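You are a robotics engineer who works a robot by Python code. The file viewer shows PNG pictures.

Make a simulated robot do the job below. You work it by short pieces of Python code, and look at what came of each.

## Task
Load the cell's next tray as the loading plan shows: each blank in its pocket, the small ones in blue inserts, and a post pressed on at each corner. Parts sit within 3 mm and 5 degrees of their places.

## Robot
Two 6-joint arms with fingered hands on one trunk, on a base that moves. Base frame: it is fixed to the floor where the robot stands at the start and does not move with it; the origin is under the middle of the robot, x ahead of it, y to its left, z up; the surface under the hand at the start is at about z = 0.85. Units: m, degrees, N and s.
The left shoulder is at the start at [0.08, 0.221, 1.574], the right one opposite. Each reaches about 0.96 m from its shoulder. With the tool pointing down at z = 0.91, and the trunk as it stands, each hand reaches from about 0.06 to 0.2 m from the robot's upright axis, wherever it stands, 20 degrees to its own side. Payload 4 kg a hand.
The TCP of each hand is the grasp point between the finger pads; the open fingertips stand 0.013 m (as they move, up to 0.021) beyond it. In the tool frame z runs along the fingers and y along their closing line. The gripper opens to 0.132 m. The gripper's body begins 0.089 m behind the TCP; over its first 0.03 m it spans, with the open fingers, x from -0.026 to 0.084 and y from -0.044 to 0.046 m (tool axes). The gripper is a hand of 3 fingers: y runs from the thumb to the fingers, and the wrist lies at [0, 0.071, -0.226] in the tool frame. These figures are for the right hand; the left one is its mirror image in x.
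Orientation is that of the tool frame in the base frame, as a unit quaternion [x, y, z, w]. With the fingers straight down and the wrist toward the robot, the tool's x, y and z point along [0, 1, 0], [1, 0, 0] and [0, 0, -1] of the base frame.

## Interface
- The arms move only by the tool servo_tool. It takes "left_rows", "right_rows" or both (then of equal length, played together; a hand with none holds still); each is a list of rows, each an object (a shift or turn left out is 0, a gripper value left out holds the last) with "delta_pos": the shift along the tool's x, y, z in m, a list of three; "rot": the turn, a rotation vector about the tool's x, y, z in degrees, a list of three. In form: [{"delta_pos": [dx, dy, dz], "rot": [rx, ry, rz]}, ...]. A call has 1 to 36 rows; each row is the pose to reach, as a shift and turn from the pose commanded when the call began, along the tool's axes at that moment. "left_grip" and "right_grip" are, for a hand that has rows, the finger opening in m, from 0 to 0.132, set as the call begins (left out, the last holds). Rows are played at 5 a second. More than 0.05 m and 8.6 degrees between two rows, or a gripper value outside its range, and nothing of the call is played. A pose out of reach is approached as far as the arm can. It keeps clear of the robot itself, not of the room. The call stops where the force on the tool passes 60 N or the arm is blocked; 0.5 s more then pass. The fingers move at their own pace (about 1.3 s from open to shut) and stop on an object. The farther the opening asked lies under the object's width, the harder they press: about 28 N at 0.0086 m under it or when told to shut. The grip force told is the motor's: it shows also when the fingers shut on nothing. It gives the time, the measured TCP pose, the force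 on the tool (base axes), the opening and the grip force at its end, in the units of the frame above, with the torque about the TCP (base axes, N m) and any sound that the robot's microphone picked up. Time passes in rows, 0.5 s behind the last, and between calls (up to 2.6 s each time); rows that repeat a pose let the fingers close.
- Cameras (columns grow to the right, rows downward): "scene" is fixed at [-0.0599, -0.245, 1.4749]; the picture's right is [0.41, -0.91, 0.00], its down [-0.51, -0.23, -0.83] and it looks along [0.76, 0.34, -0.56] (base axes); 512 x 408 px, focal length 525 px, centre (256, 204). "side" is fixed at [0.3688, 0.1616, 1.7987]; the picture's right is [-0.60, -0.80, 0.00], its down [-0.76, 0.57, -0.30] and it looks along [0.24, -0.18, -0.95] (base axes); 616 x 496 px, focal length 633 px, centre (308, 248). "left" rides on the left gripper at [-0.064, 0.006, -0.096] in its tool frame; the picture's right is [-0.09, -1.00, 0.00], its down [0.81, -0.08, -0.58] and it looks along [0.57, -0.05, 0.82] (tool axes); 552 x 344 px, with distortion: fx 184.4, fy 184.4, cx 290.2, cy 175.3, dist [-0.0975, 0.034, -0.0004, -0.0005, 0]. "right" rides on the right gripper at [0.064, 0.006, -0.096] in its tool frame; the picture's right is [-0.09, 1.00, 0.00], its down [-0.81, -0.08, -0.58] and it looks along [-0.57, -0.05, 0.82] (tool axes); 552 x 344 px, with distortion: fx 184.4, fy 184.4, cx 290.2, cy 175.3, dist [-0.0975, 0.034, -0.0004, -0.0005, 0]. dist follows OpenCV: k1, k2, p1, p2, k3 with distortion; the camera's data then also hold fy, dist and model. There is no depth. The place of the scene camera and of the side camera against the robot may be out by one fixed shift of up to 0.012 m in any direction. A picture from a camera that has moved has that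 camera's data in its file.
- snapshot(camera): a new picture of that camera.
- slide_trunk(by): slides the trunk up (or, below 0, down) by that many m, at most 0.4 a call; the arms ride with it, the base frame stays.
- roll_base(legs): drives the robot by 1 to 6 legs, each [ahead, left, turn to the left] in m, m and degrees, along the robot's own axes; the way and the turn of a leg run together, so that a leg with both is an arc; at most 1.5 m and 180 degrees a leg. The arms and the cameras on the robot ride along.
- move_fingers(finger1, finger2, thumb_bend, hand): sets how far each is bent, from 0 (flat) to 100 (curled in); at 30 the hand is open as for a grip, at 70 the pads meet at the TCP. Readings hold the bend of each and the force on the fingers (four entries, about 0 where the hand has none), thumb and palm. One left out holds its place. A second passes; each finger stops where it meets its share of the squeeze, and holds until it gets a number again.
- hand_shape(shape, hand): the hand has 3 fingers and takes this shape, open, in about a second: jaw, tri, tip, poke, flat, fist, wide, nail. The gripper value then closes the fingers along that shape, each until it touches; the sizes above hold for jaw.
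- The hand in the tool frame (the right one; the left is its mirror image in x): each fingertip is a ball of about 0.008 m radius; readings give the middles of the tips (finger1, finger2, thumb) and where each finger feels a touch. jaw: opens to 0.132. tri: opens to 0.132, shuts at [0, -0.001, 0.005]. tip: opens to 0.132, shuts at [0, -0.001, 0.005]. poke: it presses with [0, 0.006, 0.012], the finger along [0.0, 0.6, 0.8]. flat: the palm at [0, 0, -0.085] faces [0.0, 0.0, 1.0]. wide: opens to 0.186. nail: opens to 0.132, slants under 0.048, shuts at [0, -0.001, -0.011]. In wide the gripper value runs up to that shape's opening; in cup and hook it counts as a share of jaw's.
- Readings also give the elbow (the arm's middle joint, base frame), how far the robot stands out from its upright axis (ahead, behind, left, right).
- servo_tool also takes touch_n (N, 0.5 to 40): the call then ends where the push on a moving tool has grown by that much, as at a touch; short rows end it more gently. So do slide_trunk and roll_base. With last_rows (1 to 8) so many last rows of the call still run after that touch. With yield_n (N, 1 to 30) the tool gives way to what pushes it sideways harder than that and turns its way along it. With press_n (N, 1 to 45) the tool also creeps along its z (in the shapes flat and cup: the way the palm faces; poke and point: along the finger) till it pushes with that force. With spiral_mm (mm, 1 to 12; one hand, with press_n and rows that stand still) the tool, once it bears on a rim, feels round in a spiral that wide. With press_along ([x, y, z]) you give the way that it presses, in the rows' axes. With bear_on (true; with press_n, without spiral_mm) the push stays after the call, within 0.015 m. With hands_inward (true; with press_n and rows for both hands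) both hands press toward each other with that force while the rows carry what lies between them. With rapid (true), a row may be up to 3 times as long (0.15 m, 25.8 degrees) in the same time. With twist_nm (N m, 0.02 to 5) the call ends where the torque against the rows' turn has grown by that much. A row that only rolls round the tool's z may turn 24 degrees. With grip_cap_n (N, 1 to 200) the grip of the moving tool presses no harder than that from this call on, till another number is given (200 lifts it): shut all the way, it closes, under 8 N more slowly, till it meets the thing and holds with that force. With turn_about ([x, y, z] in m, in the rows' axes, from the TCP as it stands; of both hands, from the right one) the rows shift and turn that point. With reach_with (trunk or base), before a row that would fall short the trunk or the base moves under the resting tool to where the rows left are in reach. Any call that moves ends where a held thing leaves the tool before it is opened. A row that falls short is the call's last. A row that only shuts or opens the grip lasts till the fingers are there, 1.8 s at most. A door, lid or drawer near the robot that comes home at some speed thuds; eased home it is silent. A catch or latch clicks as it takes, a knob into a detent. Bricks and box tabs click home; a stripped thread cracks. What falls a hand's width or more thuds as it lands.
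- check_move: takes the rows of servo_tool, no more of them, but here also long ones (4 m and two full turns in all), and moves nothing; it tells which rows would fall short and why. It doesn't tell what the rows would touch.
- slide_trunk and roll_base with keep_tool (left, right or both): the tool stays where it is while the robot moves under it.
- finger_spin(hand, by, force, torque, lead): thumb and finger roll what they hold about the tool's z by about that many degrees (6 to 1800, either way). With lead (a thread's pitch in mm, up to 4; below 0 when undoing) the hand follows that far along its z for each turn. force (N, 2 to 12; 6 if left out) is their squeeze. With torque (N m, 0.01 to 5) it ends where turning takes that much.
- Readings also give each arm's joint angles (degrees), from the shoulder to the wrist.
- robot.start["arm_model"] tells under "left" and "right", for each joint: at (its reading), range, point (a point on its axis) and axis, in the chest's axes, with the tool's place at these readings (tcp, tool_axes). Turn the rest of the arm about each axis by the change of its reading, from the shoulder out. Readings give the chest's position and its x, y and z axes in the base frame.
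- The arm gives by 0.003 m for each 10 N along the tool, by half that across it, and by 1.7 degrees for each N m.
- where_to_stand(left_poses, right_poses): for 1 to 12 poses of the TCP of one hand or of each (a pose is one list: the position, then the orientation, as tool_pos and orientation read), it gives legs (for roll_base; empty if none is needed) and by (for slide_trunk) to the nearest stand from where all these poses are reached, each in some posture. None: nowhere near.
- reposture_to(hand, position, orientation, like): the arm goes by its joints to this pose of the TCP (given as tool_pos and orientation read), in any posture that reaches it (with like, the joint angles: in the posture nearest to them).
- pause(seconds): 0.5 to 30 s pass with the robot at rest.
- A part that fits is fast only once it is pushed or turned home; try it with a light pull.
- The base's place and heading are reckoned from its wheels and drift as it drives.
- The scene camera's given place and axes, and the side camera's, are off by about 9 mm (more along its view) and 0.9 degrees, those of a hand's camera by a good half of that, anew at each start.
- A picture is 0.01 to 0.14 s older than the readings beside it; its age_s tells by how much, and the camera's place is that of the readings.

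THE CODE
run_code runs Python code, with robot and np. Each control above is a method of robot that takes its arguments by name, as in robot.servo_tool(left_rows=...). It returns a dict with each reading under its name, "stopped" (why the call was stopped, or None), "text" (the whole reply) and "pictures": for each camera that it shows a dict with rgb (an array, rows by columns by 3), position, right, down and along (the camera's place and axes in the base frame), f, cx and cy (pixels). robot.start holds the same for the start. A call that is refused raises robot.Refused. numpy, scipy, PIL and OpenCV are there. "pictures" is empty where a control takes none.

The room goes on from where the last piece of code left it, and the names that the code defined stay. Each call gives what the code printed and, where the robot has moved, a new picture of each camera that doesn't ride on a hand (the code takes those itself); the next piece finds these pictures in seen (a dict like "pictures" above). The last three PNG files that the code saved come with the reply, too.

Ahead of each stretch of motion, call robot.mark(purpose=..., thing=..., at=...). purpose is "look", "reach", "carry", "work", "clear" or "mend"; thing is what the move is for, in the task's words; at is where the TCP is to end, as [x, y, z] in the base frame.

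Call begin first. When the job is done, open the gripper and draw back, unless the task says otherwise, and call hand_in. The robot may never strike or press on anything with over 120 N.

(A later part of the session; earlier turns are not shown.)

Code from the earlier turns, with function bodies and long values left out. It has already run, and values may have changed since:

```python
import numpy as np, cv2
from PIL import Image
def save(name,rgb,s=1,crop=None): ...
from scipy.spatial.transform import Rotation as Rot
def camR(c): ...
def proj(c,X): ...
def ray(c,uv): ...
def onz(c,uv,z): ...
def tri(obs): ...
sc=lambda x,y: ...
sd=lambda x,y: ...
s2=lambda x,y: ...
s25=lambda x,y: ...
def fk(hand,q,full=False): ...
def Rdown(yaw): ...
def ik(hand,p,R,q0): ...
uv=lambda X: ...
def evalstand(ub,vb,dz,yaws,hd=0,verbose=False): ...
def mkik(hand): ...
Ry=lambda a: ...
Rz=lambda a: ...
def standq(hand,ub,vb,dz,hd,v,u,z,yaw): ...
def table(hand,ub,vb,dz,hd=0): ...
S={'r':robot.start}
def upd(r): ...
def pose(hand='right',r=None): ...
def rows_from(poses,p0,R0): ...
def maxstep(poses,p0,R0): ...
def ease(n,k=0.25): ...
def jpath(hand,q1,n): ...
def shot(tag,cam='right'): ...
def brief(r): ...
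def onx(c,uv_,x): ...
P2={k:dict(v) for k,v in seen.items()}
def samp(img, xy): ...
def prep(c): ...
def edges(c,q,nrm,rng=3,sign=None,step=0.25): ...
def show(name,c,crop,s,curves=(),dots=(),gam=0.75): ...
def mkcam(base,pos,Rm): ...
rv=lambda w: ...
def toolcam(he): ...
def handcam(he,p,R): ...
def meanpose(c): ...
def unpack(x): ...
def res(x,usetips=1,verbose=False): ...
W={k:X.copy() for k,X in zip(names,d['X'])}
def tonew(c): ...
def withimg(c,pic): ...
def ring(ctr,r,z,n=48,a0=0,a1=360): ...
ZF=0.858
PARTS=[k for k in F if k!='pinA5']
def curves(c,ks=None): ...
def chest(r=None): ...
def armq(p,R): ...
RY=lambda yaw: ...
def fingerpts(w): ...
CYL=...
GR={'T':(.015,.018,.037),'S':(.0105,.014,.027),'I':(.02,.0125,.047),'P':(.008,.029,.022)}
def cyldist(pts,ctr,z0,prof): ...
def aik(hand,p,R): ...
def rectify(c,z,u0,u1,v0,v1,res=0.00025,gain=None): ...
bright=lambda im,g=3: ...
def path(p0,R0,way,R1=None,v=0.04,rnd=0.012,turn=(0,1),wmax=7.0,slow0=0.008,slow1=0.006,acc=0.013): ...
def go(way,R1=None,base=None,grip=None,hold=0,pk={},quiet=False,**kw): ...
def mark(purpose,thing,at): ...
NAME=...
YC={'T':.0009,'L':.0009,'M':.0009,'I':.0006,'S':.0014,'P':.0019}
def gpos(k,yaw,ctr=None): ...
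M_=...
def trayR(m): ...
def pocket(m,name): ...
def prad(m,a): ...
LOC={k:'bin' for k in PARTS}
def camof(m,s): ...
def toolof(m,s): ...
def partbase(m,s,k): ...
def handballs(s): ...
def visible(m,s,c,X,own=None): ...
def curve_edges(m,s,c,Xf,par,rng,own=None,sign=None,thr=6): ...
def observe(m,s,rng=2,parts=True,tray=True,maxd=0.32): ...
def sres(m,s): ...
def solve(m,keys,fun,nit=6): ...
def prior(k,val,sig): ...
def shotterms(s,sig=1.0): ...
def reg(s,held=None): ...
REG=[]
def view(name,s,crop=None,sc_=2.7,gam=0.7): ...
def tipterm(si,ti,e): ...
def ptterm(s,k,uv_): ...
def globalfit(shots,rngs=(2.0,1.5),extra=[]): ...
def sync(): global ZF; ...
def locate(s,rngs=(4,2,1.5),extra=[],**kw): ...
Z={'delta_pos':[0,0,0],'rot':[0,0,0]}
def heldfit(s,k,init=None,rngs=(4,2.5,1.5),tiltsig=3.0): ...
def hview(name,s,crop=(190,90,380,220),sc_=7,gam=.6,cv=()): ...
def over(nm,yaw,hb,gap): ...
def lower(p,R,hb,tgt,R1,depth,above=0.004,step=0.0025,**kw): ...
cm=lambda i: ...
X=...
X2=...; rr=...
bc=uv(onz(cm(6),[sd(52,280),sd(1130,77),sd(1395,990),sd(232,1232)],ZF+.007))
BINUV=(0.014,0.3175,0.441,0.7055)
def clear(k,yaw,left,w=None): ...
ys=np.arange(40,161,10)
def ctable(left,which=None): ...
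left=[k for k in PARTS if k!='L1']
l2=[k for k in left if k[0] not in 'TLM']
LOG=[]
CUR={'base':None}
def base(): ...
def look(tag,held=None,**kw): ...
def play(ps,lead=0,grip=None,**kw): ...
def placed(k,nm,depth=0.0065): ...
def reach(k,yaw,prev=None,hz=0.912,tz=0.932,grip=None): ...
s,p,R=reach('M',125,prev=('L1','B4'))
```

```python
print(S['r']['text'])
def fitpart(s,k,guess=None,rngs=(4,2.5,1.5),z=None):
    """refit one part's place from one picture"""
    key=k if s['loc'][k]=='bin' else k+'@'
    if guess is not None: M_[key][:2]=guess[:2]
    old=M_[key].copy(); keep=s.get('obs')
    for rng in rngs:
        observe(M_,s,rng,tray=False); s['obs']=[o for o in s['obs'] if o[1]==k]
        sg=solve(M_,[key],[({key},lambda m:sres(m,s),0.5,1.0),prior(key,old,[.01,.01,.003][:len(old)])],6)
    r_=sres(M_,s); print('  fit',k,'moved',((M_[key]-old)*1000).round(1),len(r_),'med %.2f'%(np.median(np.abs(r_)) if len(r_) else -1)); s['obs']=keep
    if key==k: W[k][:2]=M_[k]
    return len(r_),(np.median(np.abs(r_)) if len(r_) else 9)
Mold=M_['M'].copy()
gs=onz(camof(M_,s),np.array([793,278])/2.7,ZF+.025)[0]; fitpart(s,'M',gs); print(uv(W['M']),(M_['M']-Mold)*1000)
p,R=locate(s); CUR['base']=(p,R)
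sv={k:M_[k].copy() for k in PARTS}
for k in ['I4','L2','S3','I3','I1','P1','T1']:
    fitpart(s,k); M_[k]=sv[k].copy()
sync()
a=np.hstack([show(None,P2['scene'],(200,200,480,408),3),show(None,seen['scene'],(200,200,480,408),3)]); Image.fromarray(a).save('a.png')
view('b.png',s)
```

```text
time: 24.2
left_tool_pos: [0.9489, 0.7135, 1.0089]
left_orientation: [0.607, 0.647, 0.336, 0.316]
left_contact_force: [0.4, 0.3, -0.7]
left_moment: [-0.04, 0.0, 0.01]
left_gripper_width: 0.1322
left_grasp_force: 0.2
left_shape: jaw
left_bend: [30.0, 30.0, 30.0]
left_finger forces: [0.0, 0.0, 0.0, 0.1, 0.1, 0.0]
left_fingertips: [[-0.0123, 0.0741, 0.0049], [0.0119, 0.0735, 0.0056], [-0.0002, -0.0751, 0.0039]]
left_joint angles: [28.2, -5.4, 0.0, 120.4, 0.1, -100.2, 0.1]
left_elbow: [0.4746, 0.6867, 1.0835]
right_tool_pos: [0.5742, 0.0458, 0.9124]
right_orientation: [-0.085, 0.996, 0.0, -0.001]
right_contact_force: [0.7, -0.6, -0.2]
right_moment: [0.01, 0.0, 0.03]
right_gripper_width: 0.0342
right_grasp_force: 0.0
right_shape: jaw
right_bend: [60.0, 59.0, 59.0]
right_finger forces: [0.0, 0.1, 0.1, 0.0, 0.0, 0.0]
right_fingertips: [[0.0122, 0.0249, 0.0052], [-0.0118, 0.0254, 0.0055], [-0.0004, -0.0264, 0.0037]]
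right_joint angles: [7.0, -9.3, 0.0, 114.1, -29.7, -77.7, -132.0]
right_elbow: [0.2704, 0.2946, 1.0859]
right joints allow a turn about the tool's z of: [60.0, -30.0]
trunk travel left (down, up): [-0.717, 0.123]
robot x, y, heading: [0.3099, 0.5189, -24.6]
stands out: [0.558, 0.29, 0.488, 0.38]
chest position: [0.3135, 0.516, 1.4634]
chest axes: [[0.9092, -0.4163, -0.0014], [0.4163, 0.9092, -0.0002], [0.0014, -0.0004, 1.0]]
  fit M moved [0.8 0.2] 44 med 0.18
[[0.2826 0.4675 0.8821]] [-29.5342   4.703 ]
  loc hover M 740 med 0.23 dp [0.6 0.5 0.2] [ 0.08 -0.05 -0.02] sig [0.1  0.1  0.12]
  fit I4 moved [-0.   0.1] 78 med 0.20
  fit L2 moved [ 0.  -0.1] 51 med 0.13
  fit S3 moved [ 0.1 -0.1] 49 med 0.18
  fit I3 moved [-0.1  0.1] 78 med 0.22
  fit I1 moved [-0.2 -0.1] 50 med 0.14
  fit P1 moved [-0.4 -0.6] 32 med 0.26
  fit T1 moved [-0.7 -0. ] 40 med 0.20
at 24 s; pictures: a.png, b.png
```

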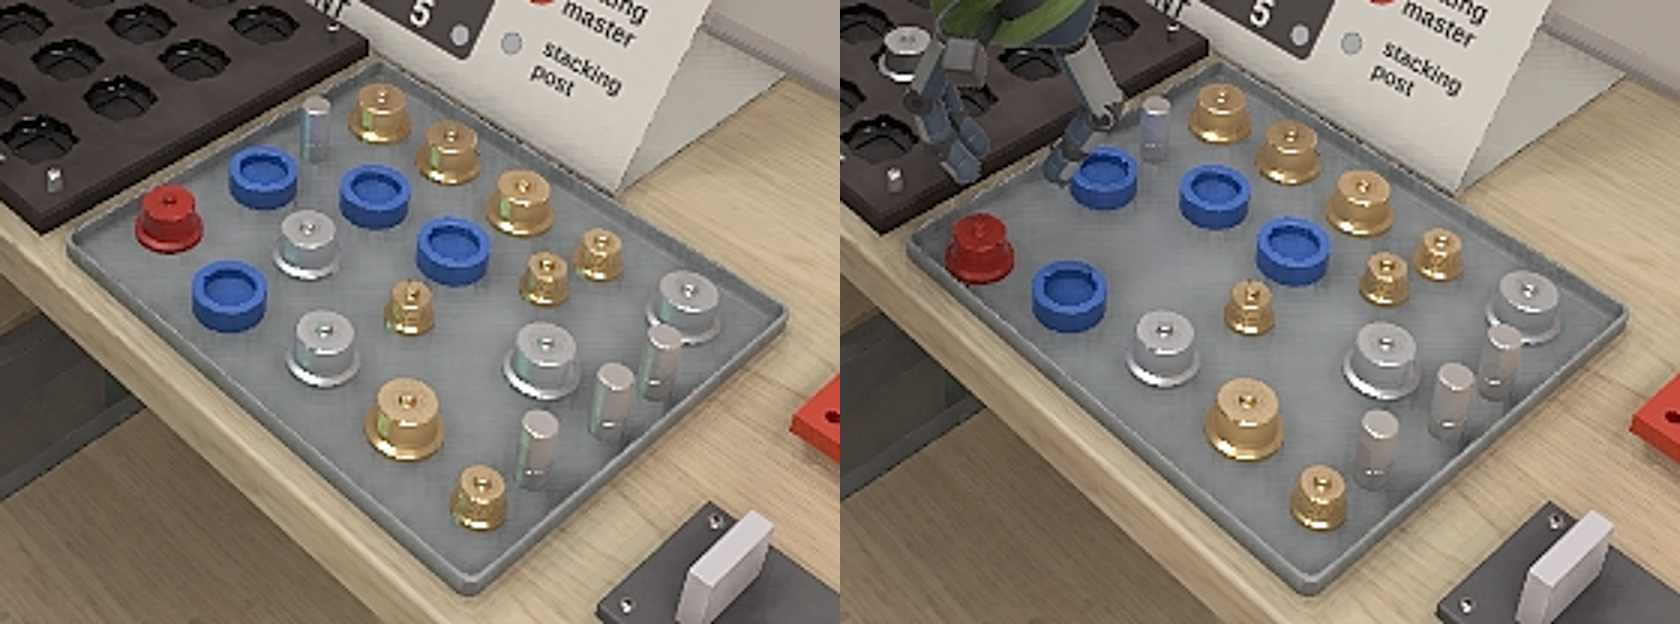

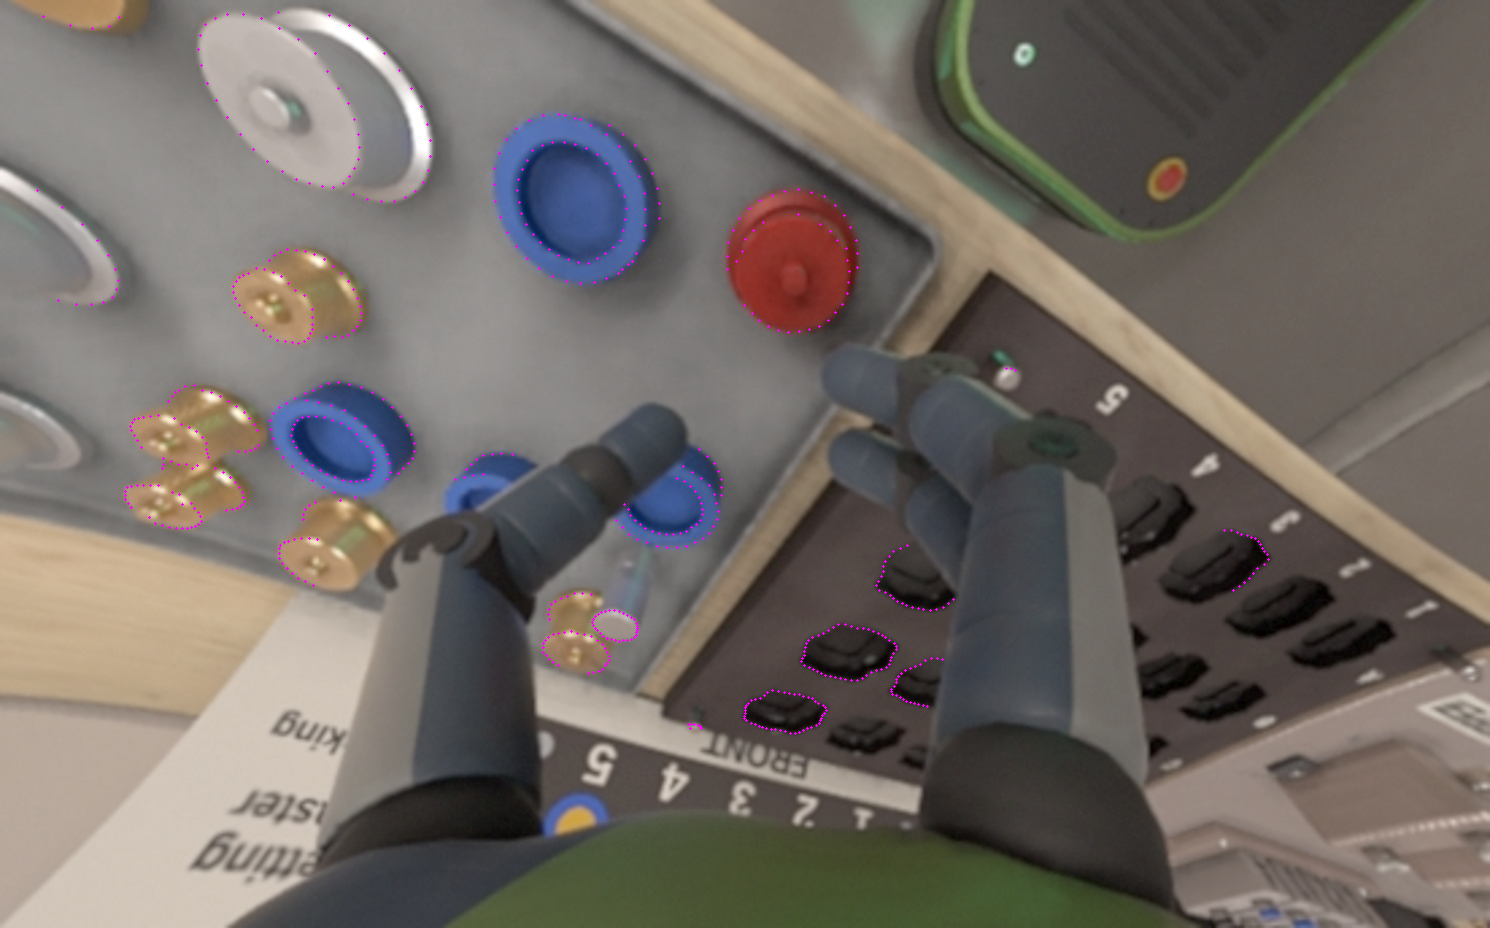

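```python
left=[k for k in PARTS if LOC[k]=='bin']; ctable(left,['M'])
def grasp(k,yaw,cap=16,grip=None,check=True):
    p0,R0=base(); g=gpos(k,yaw); off=np.linalg.norm(g[:2]-p0[:2])
    mid=np.r_[g[:2],p0[2]-min(0.012,0.4*(p0[2]-g[2]))]
    ps=path(p0,R0,[mid,g],RY(yaw),v=0.015,rnd=0.003,slow0=0.006,slow1=0.004,acc=0.006,turn=(0,max(.4,off/(off+p0[2]-g[2]))))
    mark('reach',NAME[k[0]],g)
    r=play(ps,grip=grip); assert not r['stopped']
    s,p,R=look('at '+k)
    if check:
        old=M_[k].copy(); n,med=fitpart(s,k,rngs=(2.5,1.5))
        rel=R.T@(np.r_[W[k][:2],ZF]-p); print('  part in tool',(rel*1000).round(1))
        assert n>25 and med<0.5 and abs(rel[0])<0.003 and abs(rel[1]-YC[k[0]])<0.0035,'part not between the tips'
    r=upd(robot.servo_tool(right_rows=[Z],right_grip=0.0,grip_cap_n=cap)); brief(r); print('  tips',np.array(r['right_fingertips']).ravel()*1000)
    LOC[k]='hand'; s2=reg(shot('grip '+k),k); heldfit(s2,k); CUR['hb']=s2['hb']; CUR['s']=s2
    return s2
```

```text
40       50       60       70       80       90      100      110      120      130      140      150      160
M           .        .        .        .     4/wa     5/wa     4/wa     3/wa     2/wa     1/wa     1/wa     1/wa        .
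at 24 s; pictures: none, as the robot has not moved
```

```python
def carry(k,nm,yaw,tz=0.935,gap=0.009,tgt=None):
    p0,R0=base(); hb=CUR['hb']; t=pocket(M_,nm) if tgt is None else tgt
    e=t+[0,0,gap]-RY(yaw)@hb
    mark('carry',NAME[k[0]],e-[0,0,gap+0.006])
    r=play(path(p0,R0,[np.r_[p0[:2],tz],np.r_[e[:2],tz],e],RY(yaw),turn=(.15,.85),rnd=0.010,slow1=0.005,acc=0.011))
    assert not r['stopped'] and r['right_grasp_force']>5
    s,p,R=look('over '+nm,k); hb,hQ=heldfit(s,k); CUR['hb']=hb
    print('  bottom - target',((p+R@hb-t)*1000).round(1)); return s,p,R
s2=grasp('M',118); hview('b.png',s2)
s,p,R=carry('M','A3',130); view('a.png',s,gam=.55)
s_=reg(shot('again'),'M'); p2,R2=locate(s_); print((p2-p)*1000)
```

```text
rows 5 margin 13 t 25.8 stop None p [0.5447 0.0545 0.8792] F [-0.3, -0.6, -0.2] M [0.02, 0.0, 0.0] w 0.0342 gf 0.1 ff [0.0, 0.0, 0.1, 0.0, 0.0, 0.0]
  loc at M 605 med 0.28 dp [-0.3 -0.6  0.6] [-0.02 -0.05  0.01] sig [0.1  0.11 0.11]
  arrival error [0.7 1.4 0.5] [-0.37  0.07 -0.07]
  fit M moved [-0.2  0.1] 36 med 0.23
  part in tool [ 0.9 -0.2 23.3]
t 27.0 stop None p [0.5448 0.0544 0.879 ] F [1.1, -0.1, 0.4] M [0.01, -0.01, 0.02] w 0.0238 gf 16.3 ff [7.7, 7.5, 0.1, 0.0, 14.9, 0.0]
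  tips [ 11.3  18.3   4.8 -12.1  19.2   5.   -0.2 -20.7   2.6]
  held M grip pt [0.4 0.7 5.8] tilt [ 1.6 -2.3] bottom [-0.3  0.2 23.6] med 0.23 78
rows 11 margin 7 t 29.7 stop None p [0.6532 0.2538 0.9007] F [0.4, -0.3, -0.5] M [-0.01, 0.01, 0.0] w 0.0237 gf 16.1 ff [7.8, 7.5, 0.0, 0.1, 14.5, 0.0]
  loc over A3 615 med 0.29 dp [-0.6  0.1 -0.1] [-0.01 -0.11 -0.05] sig [0.11 0.12 0.15]
  arrival error [ 0.8  1.  -0.4] [-0.24 -0.21 -0.12]
  held M grip pt [1.1 0.6 4.2] tilt [ 1.3 -1.9] bottom [ 0.5  0.2 22. ] med 0.21 78
  bottom - target [ 0.1  0.7 10.2]
  loc again 613 med 0.29 dp [-0.6  0.1 -0.1] [ 0.   -0.12 -0.06] sig [0.11 0.12 0.15]
[ 0.     -0.0143  0.042 ]
at 30 s; pictures: scene, side, b.png, a.png
```

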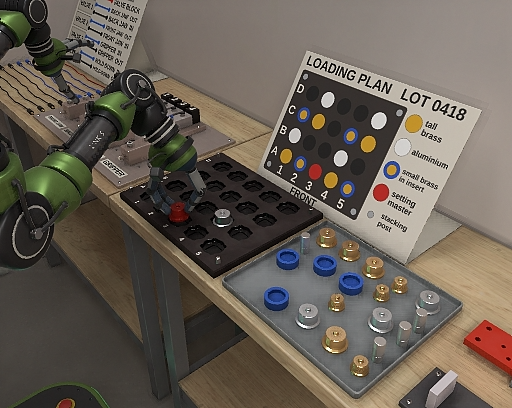

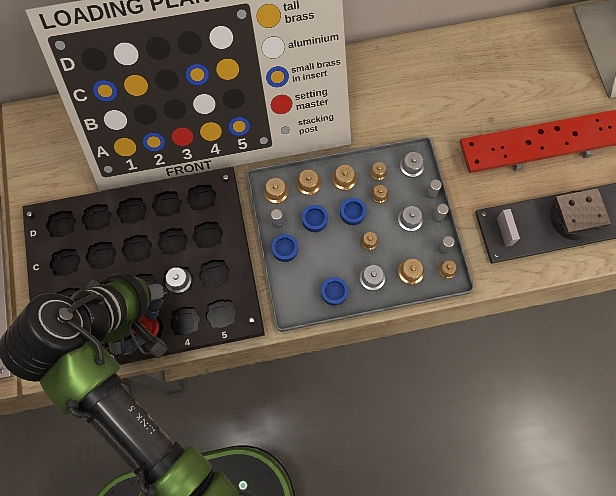

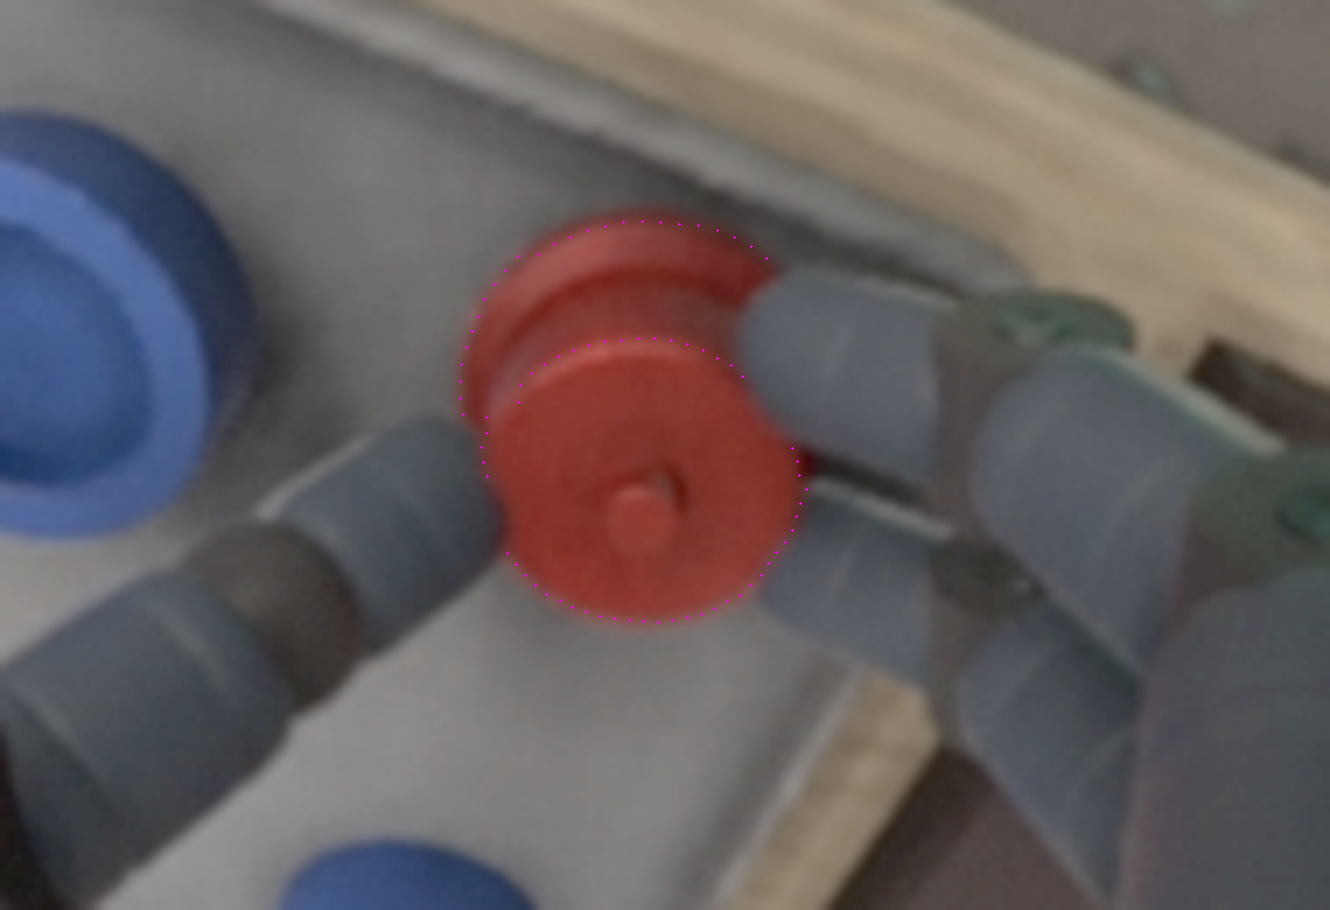

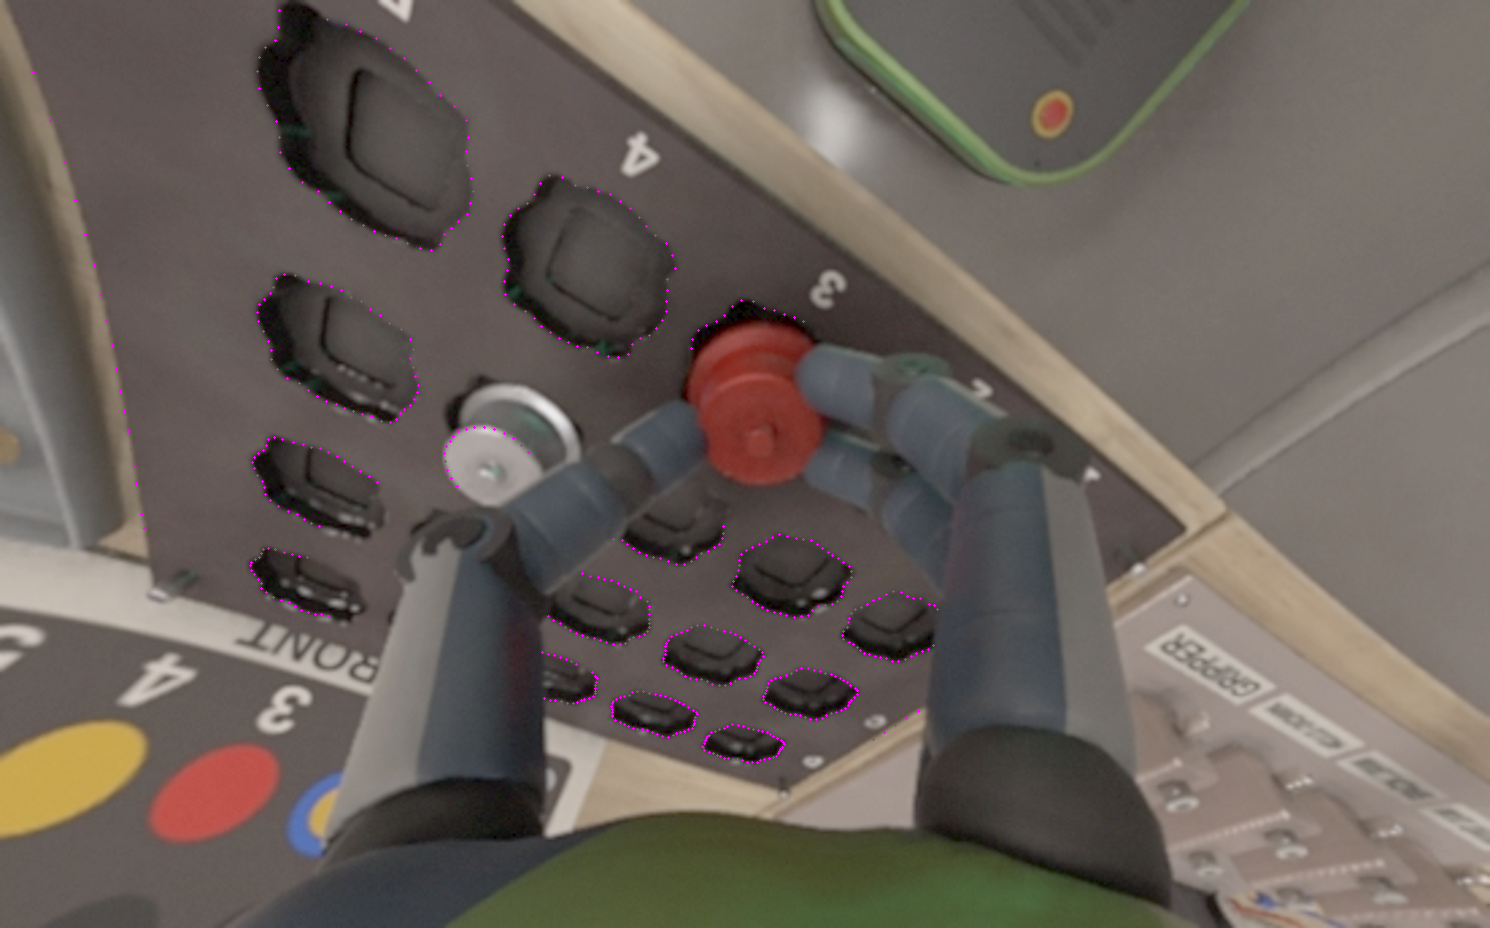

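```python
def seat(k,nm,yaw,depth=0.009,tgt=None,touch=3,step=0.0028,xb=None,above=0.003):
    p,R=base(); hb=CUR['hb'].copy(); t=pocket(M_,nm) if tgt is None else tgt
    hb[0]=0.5*hb[0] if xb is None else xb
    r=lower(p,R,hb,t,RY(yaw),depth,above=above,step=step,touch_n=touch); CUR['aim']=None
    s,p,R=look('in '+nm,k); hb,hQ=heldfit(s,k); e=p+R@hb-t
    print('  SEAT',k,nm,(e*1000).round(1),'tilt %.1f'%np.degrees(np.arccos((R@hQ)[2,2])))
    return s,e
s,e=seat('M','A3',130); hview('b.png',s)
print(fitpart(s,'L1'),(M_['L1@']-pocket(M_,'B4'))*1000)
```

```text
t 32.0 stop stopped in row 7 (right hand): the force on the tool changed by as much as was asked; the commanded pose now lies on the row's line, as far along as the tool got p [0.652  0.2517 0.8835] F [0.2, 1.0, 0.3] M [0.03, -0.03, 0.02] w 0.0237 gf 15.8 ff [8.7, 7.7, 0.0, 0.0, 15.4, 0.1]
  loc in A3 609 med 0.31 dp [-0.4 -0.  -0. ] [-0.12 -0.12  0.02] sig [0.1  0.11 0.14]
  held M grip pt [0.1 0.4 5.7] tilt [ 2.5 -4.3] bottom [-1.2 -0.4 23.5] med 0.20 71
  SEAT M A3 [ 0.4 -1.4 -7.9] tilt 4.9
  fit L1 moved [ 0.2  0.5 -0.1] 8 med 0.09
(8, np.float64(0.0932293726196696)) [ 0.1929  0.4989 -6.5945]
at 32 s; pictures: scene, side, b.png
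```

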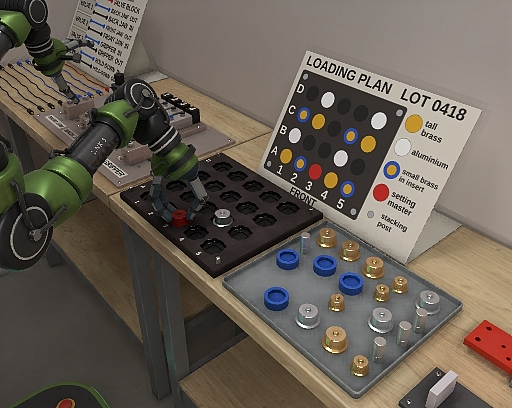

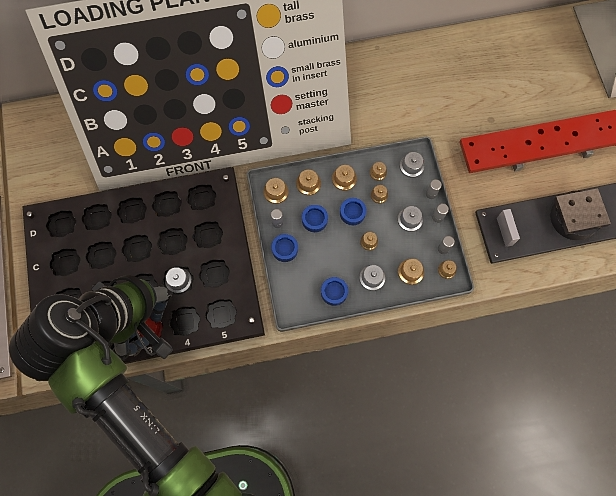

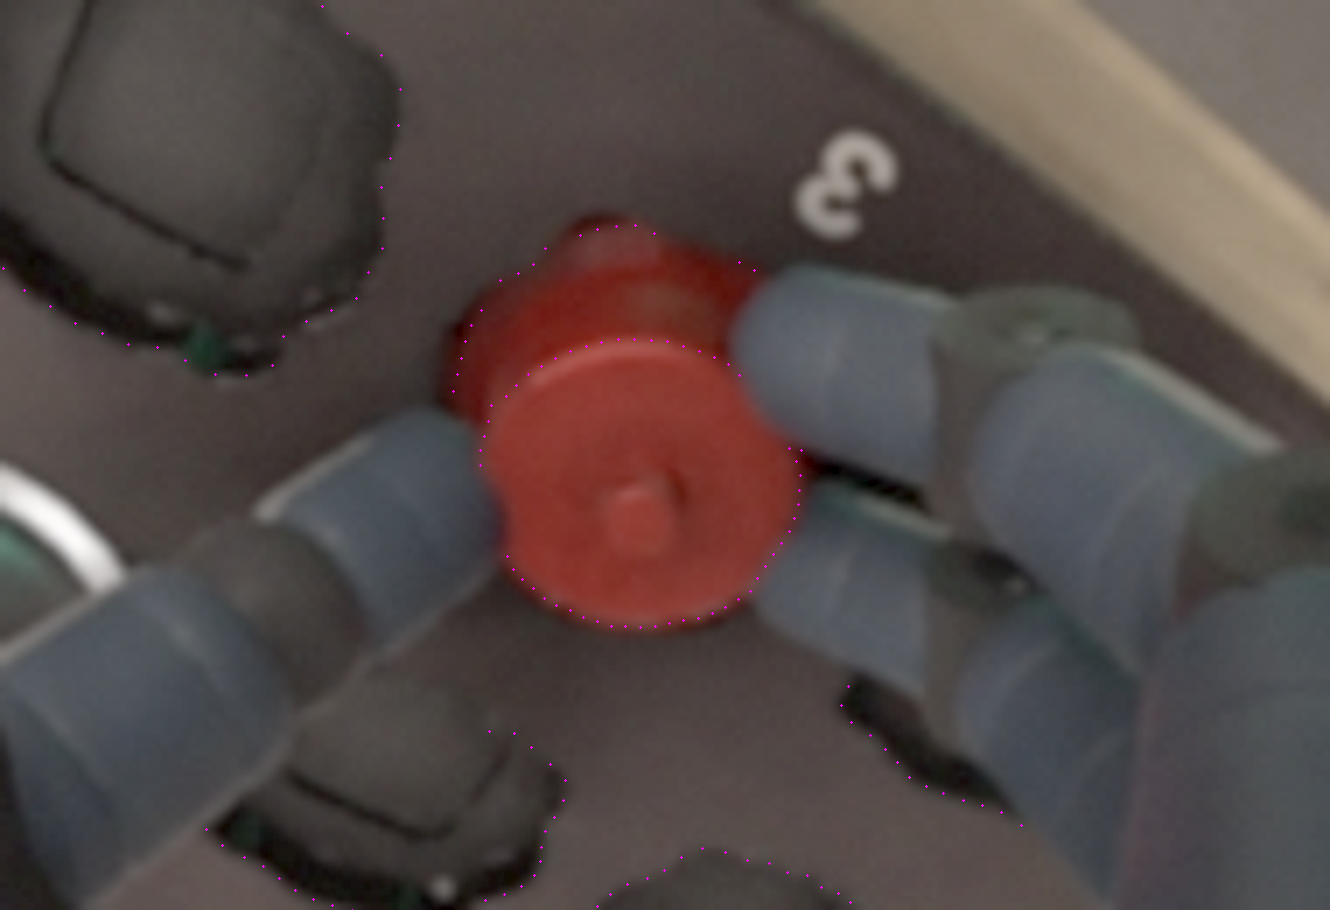

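```python
def checkpart(s,k):
    old=M_[k].copy(); n,med=fitpart(s,k,rngs=(3,1.5))
    if not(n>28 and med<0.45 and np.linalg.norm(M_[k]-old)<0.002):
        M_[k]=old; W[k][:2]=old; view('a.png',s); raise Exception('part not where expected')
def cycle(k,yaw,nm,yaw2,prev,cap=16,hz=0.912,tz=0.932,tz2=0.935):
    s,p,R=reach(k,yaw,prev=prev,hz=hz,tz=tz); checkpart(s,k)
    grasp(k,yaw,cap)
    s,p,R=carry(k,nm,yaw2,tz=tz2); view('a.png',s,gam=.55)
    tilt=np.degrees(np.arccos((R@s['hQ'])[2,2])); assert tilt<5.5,'tilted'
    s,e=seat(k,nm,yaw2); hview('b.png',s)
    assert e[2]<-0.004,'not down'
left=[k for k in PARTS if LOC[k]=='bin']; ctable(left,['L2'])
cycle('L2',118,'B1',140,('M','A3'))
```

```text
40       50       60       70       80       90      100      110      120      130      140      150      160
L2          .        .     8/I4     5/T4     2/T4     1/T4     3/T4     6/I4     5/I4     6/I4        .        .     8/S3
rows 13 margin 9 t 36.6 stop None p [ 0.5134 -0.0712  0.9108] F [-0.6, -0.1, 0.1] M [0.0, 0.01, 0.01] w 0.0357 gf 0.0 ff [0.1, 0.0, 0.1, 0.0, 0.0, 0.1]
  loc hover L2 775 med 0.21 dp [0.2 0.4 0.3] [ 0.05 -0.05 -0.  ] sig [0.09 0.12 0.12]
  arrival error [-0.1 -1.  -0.4] [-0.18  0.01  0.02]
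  fit L2 moved [0. 0.] 45 med 0.14
rows 4 margin 20 t 37.9 stop None p [ 0.514  -0.0699  0.8798] F [0.9, 0.5, -0.9] M [0.01, 0.01, 0.03] w 0.0357 gf 0.1 ff [0.1, 0.1, 0.0, 0.1, 0.0, 0.0]
  loc at L2 709 med 0.30 dp [ 0.   0.6 -0.8] [-0.01 -0.15 -0.  ] sig [0.07 0.1  0.08]
  arrival error [0.5 0.4 0.6] [-0.16 -0.02  0.04]
  fit L2 moved [-0.1  0. ] 45 med 0.21
  part in tool [ 0.6  0.6 22.6]
t 39.2 stop None p [ 0.514  -0.0701  0.8795] F [0.0, 0.8, 0.8] M [-0.02, 0.0, 0.02] w 0.0246 gf 16.1 ff [7.9, 6.8, 0.0, 0.1, 14.6, 0.0]
  tips [ 11.6  19.2   5.1 -12.6  17.9   5.1  -0.6 -20.1   2.5]
  held L2 grip pt [1.3 0.7 4.4] tilt [ 1.4 -2.3] bottom [ 0.6  0.3 21.4] med 0.14 84
rows 17 margin 12 t 43.8 stop None p [0.7583 0.3245 0.9   ] F [-0.1, -0.6, -0.1] M [0.02, 0.01, 0.0] w 0.0253 gf 15.5 ff [8.2, 7.5, 0.0, 0.0, 14.8, 0.0]
  loc over B1 442 med 0.28 dp [-0.7  0.8  0.6] [ 0.03 -0.11 -0.02] sig [0.09 0.1  0.13]
  arrival error [-0.5 -1.3  2.2] [0.33 0.08 0.03]
  held L2 grip pt [1.6 0.4 3.5] tilt [ 0.2 -0.6] bottom [ 1.4  0.4 20.5] med 0.28 84
  bottom - target [-1.4 -1.4 12.1]
t 46.1 stop stopped in row 8 (right hand): the force on the tool changed by as much as was asked; the commanded pose now lies on the row's line, as far along as the tool got p [0.7606 0.3269 0.8835] F [-0.5, 0.4, 0.1] M [0.01, -0.01, 0.02] w 0.0239 gf 15.8 ff [8.2, 7.1, 0.0, 0.0, 14.2, 0.1]
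  loc in B1 399 med 0.34 dp [-0.9  0.9  0.2] [ 0.05 -0.12 -0.09] sig [0.08 0.08 0.12]
  held L2 grip pt [1.5 0.2 4.2] tilt [ 0.8 -1.9] bottom [ 0.9 -0.1 21.2] med 0.21 80
  SEAT L2 B1 [ 0.4  0.6 -5.6] tilt 2.0
at 46 s; pictures: scene, side, a.png, b.png
```

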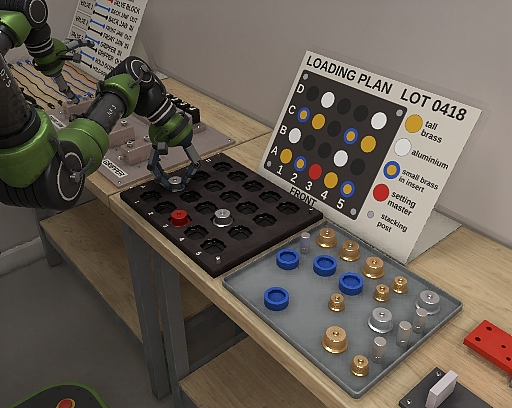

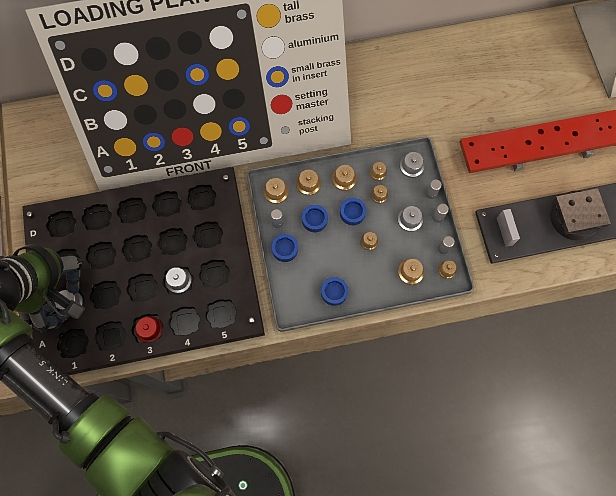

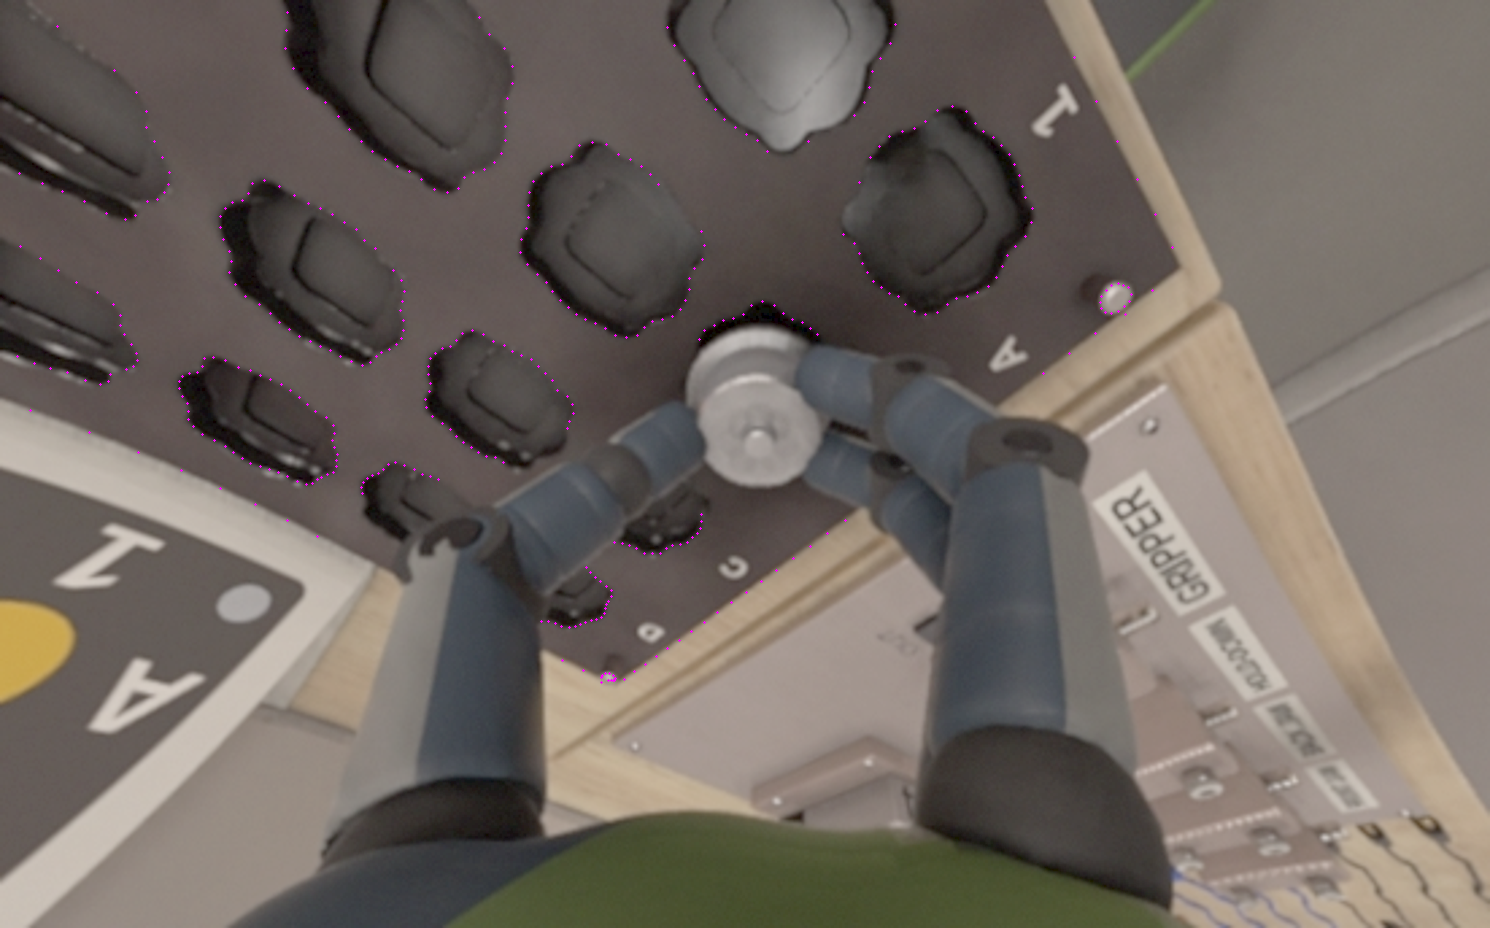

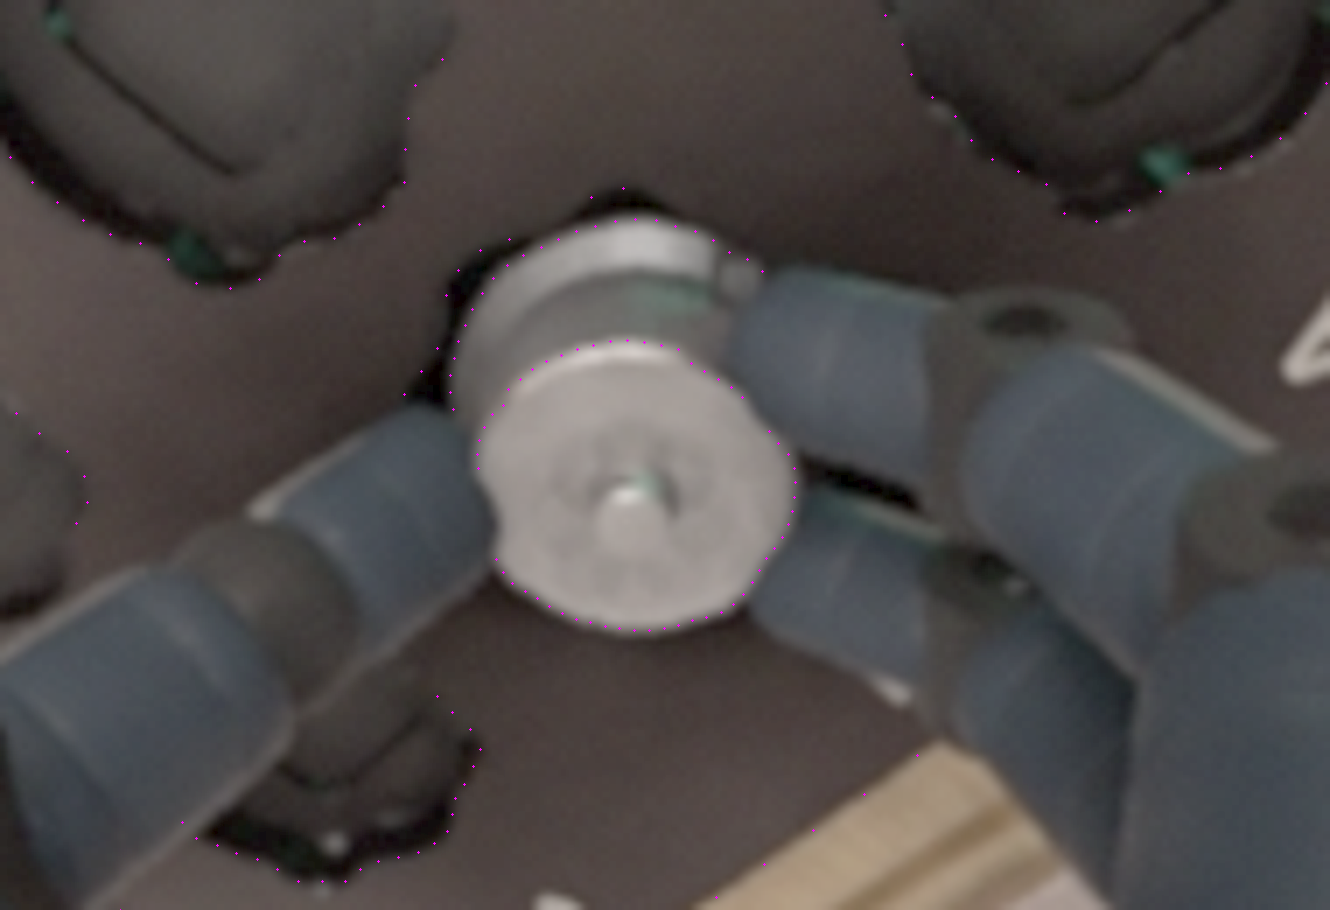

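```python
def heldfix(s,k):
    """slide the measured underside along the sight line to its known depth"""
    hb=s['hb']; C=toolcam(M_['he'])['position']; z=CUR['rel'][2]-0.0006
    h=C+(hb-C)*(z-C[2])/(hb[2]-C[2]); h[0]=0.65*h[0]+0.35*CUR['rel'][0]; return h
def grasp(k,yaw,cap=16,grip=None,tol=0.003):
    p0,R0=base(); g=gpos(k,yaw); off=np.linalg.norm(g[:2]-p0[:2])
    mid=np.r_[g[:2],p0[2]-min(0.012,0.4*(p0[2]-g[2]))]
    ps=path(p0,R0,[mid,g],RY(yaw),v=0.015,rnd=0.003,slow0=0.006,slow1=0.004,acc=0.006,turn=(0,max(.4,off/(off+p0[2]-g[2]))))
    mark('reach',NAME[k[0]],g)
    r=play(ps,grip=grip); assert not r['stopped']
    s,p,R=look('at '+k)
    n,med=fitpart(s,k,rngs=(2.5,1.5))
    rel=R.T@(np.r_[W[k][:2],ZF]-p); print('  part in tool',(rel*1000).round(1)); CUR['rel']=rel
    if not(n>15 and med<0.5 and abs(rel[0])<tol and abs(rel[1]-YC[k[0]])<0.0035 and np.linalg.norm(r['right_contact_force'])<4):
        view('a.png',s); raise Exception('part not between the tips')
    return shut(k,cap)
def shut(k,cap):
    r=upd(robot.servo_tool(right_rows=[Z],right_grip=0.0,grip_cap_n=cap)); brief(r); print('  tips',np.array(r['right_fingertips']).ravel()*1000)
    LOC[k]='hand'; s2=reg(shot('grip '+k),k); heldfit(s2,k); CUR['hb']=heldfix(s2,k); CUR['s']=s2
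    return s2
def carry(k,nm,yaw,tz=0.935,gap=0.009,tgt=None):
    p0,R0=base(); hb=CUR['hb']; t=pocket(M_,nm) if tgt is None else tgt
    e=t+[0,0,gap]-RY(yaw)@hb
    mark('carry',NAME[k[0]],e-[0,0,gap+0.007])
    r=play(path(p0,R0,[np.r_[p0[:2],tz],np.r_[e[:2],tz],e],RY(yaw),turn=(.15,.85),rnd=0.010,slow1=0.005,acc=0.011))
    assert not r['stopped'] and r['right_grasp_force']>5
    s,p,R=look('over '+nm,k); heldfit(s,k); hb=CUR['hb']=heldfix(s,k)
    print('  hb',(hb*1000).round(1),'bottom - target',((p+R@hb-t)*1000).round(1)); return s,p,R
def seat(k,nm,yaw,depth=0.010,tgt=None,touch=3,step=0.0028,above=0.003):
    p,R=base(); hb=CUR['hb'].copy(); t=pocket(M_,nm) if tgt is None else tgt
    r=lower(p,R,hb,t,RY(yaw),depth,above=above,step=step,touch_n=touch); CUR['aim']=None
    s,p,R=look('in '+nm,k); hb2,hQ=heldfit(s,k); e=p+R@hb-t
    print('  SEAT',k,nm,(e*1000).round(1),'seen',((p+R@hb2-t)*1000).round(1),'tilt %.1f'%np.degrees(np.arccos((R@hQ)[2,2])))
    return s,e
def cycle(k,yaw,nm,yaw2,prev,cap=16,hz=0.912,tz=0.932,tz2=0.935):
    s,p,R=reach(k,yaw,prev=prev,hz=hz,tz=tz); checkpart(s,k)
    grasp(k,yaw,cap)
    s,p,R=carry(k,nm,yaw2,tz=tz2); view('a.png',s,gam=.55)
    tilt=np.degrees(np.arccos((R@s['hQ'])[2,2])); assert tilt<5.5 and abs(s['hb'][2]-CUR['rel'][2])<0.004,'tilted or slipped'
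    s,e=seat(k,nm,yaw2); hview('b.png',s)
    assert e[2]<-0.005,'not down'
left=[k for k in PARTS if LOC[k]=='bin']; ctable(left,['T4','T3']); ctable([k for k in left if k!='T3'],['T2']); ctable([k for k in left if k not in('T3','T2')],['T1'])
```

```text
40       50       60       70       80       90      100      110      120      130      140      150      160
T4          .    15/S4     9/S4     6/S4     4/S4     5/S4     6/P4     2/P4     2/P4     7/P4        .        .    13/wa
T3          .     4/T2     1/T2     0/T2     2/T2     3/T2     1/T2     1/T2     3/T2     7/T2     6/I3        .        .
           40       50       60       70       80       90      100      110      120      130      140      150      160
T2          .        .    -0/T1    -2/T1    -2/T1    -0/T1    -1/T1    -2/T1    -2/T1     0/T1     5/T1     5/I2        .
           40       50       60       70       80       90      100      110      120      130      140      150      160
T1          .        .        .     5/wa     6/wa     7/wa     6/wa     5/wa     5/wa     5/P1    -2/P1    -7/P1        .
at 46 s; pictures: none, as the robot has not moved
```

```python
cycle('T4',96,'A1',146,('L2','B1'),cap=18)
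```

```text
rows 17 margin 14 t 51.8 stop None p [ 0.4844 -0.1232  0.914 ] F [-1.0, 0.3, 0.0] M [0.02, 0.0, 0.02] w 0.0356 gf 0.1 ff [0.0, 0.0, 0.0, 0.0, 0.0, 0.0]
  loc hover T4 562 med 0.21 dp [ 1.8  0.4 -0.8] [-0.05 -0.03 -0.03] sig [0.12 0.15 0.17]
  arrival error [0.9 0.8 1.6] [-0.46  0.   -0.11]
  fit T4 moved [-0. -0.] 47 med 0.26
rows 4 margin 28 t 53.1 stop None p [ 0.4825 -0.124   0.8789] F [0.8, 0.3, 0.1] M [0.0, -0.03, 0.0] w 0.0356 gf 0.1 ff [0.0, 0.0, 0.1, 0.1, 0.0, 0.1]
  loc at T4 563 med 0.28 dp [ 1.5 -0.  -0.2] [-0.02 -0.02 -0.01] sig [0.1  0.12 0.13]
  arrival error [ 0.  -0.8  0.5] [ 0.2  -0.12 -0.19]
  fit T4 moved [-0.   0.1] 41 med 0.28
  part in tool [ 0.4  1.6 22.5]
t 54.2 stop None p [ 0.4826 -0.1262  0.8781] F [-0.4, 0.9, -0.4] M [0.0, -0.03, -0.01] w 0.026 gf 12.8 ff [4.9, 5.0, 0.0, 0.0, 9.9, 0.1]
  tips [ 12.3  18.9   5.  -11.7  19.8   5.    0.5 -19.3   4.1]
  held T4 grip pt [-0.1  0.6  5.3] tilt [-1.  0.] bottom [-0.1  0.9 22.3] med 0.28 77
rows 18 margin 9 t 58.9 stop None p [0.6983 0.3556 0.8968] F [0.1, 0.2, -1.8] M [0.02, 0.02, -0.02] w 0.0242 gf 17.8 ff [7.6, 7.8, 0.0, 0.0, 14.6, 0.0]
  loc over A1 360 med 0.33 dp [-0.9  0.1  0.1] [ 0.03 -0.15 -0.02] sig [0.16 0.13 0.26]
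  arrival error [-3.   2.3 -1.5] [-0.19  0.24  0.03]
  held T4 grip pt [0.  0.6 4.5] tilt [-0.4  1.3] bottom [ 0.4  0.7 21.5] med 0.26 78
  hb [ 0.3  0.7 21.9] bottom - target [-3.   2.   7.5]
t 61.1 stop stopped in row 7 (right hand): the force on the tool changed by as much as was asked; the commanded pose now lies on the row's line, as far along as the tool got p [0.7013 0.3515 0.8842] F [0.2, 0.5, -0.2] M [0.06, -0.02, 0.01] w 0.0246 gf 18.2 ff [8.2, 9.1, 0.0, 0.1, 15.7, 0.1]
  loc in A1 323 med 0.33 dp [-1.5  0.9  0.1] [ 0.08 -0.11 -0.12] sig [0.15 0.14 0.22]
  held T4 grip pt [-0.4  0.5  5. ] tilt [-1.   0.2] bottom [-0.3  0.8 22. ] med 0.26 76
  SEAT T4 A1 [-0.5 -0.6 -6.1] seen [-0.1 -0.1 -6.2] tilt 1.1
at 61 s; pictures: scene, side, a.png, b.png
```

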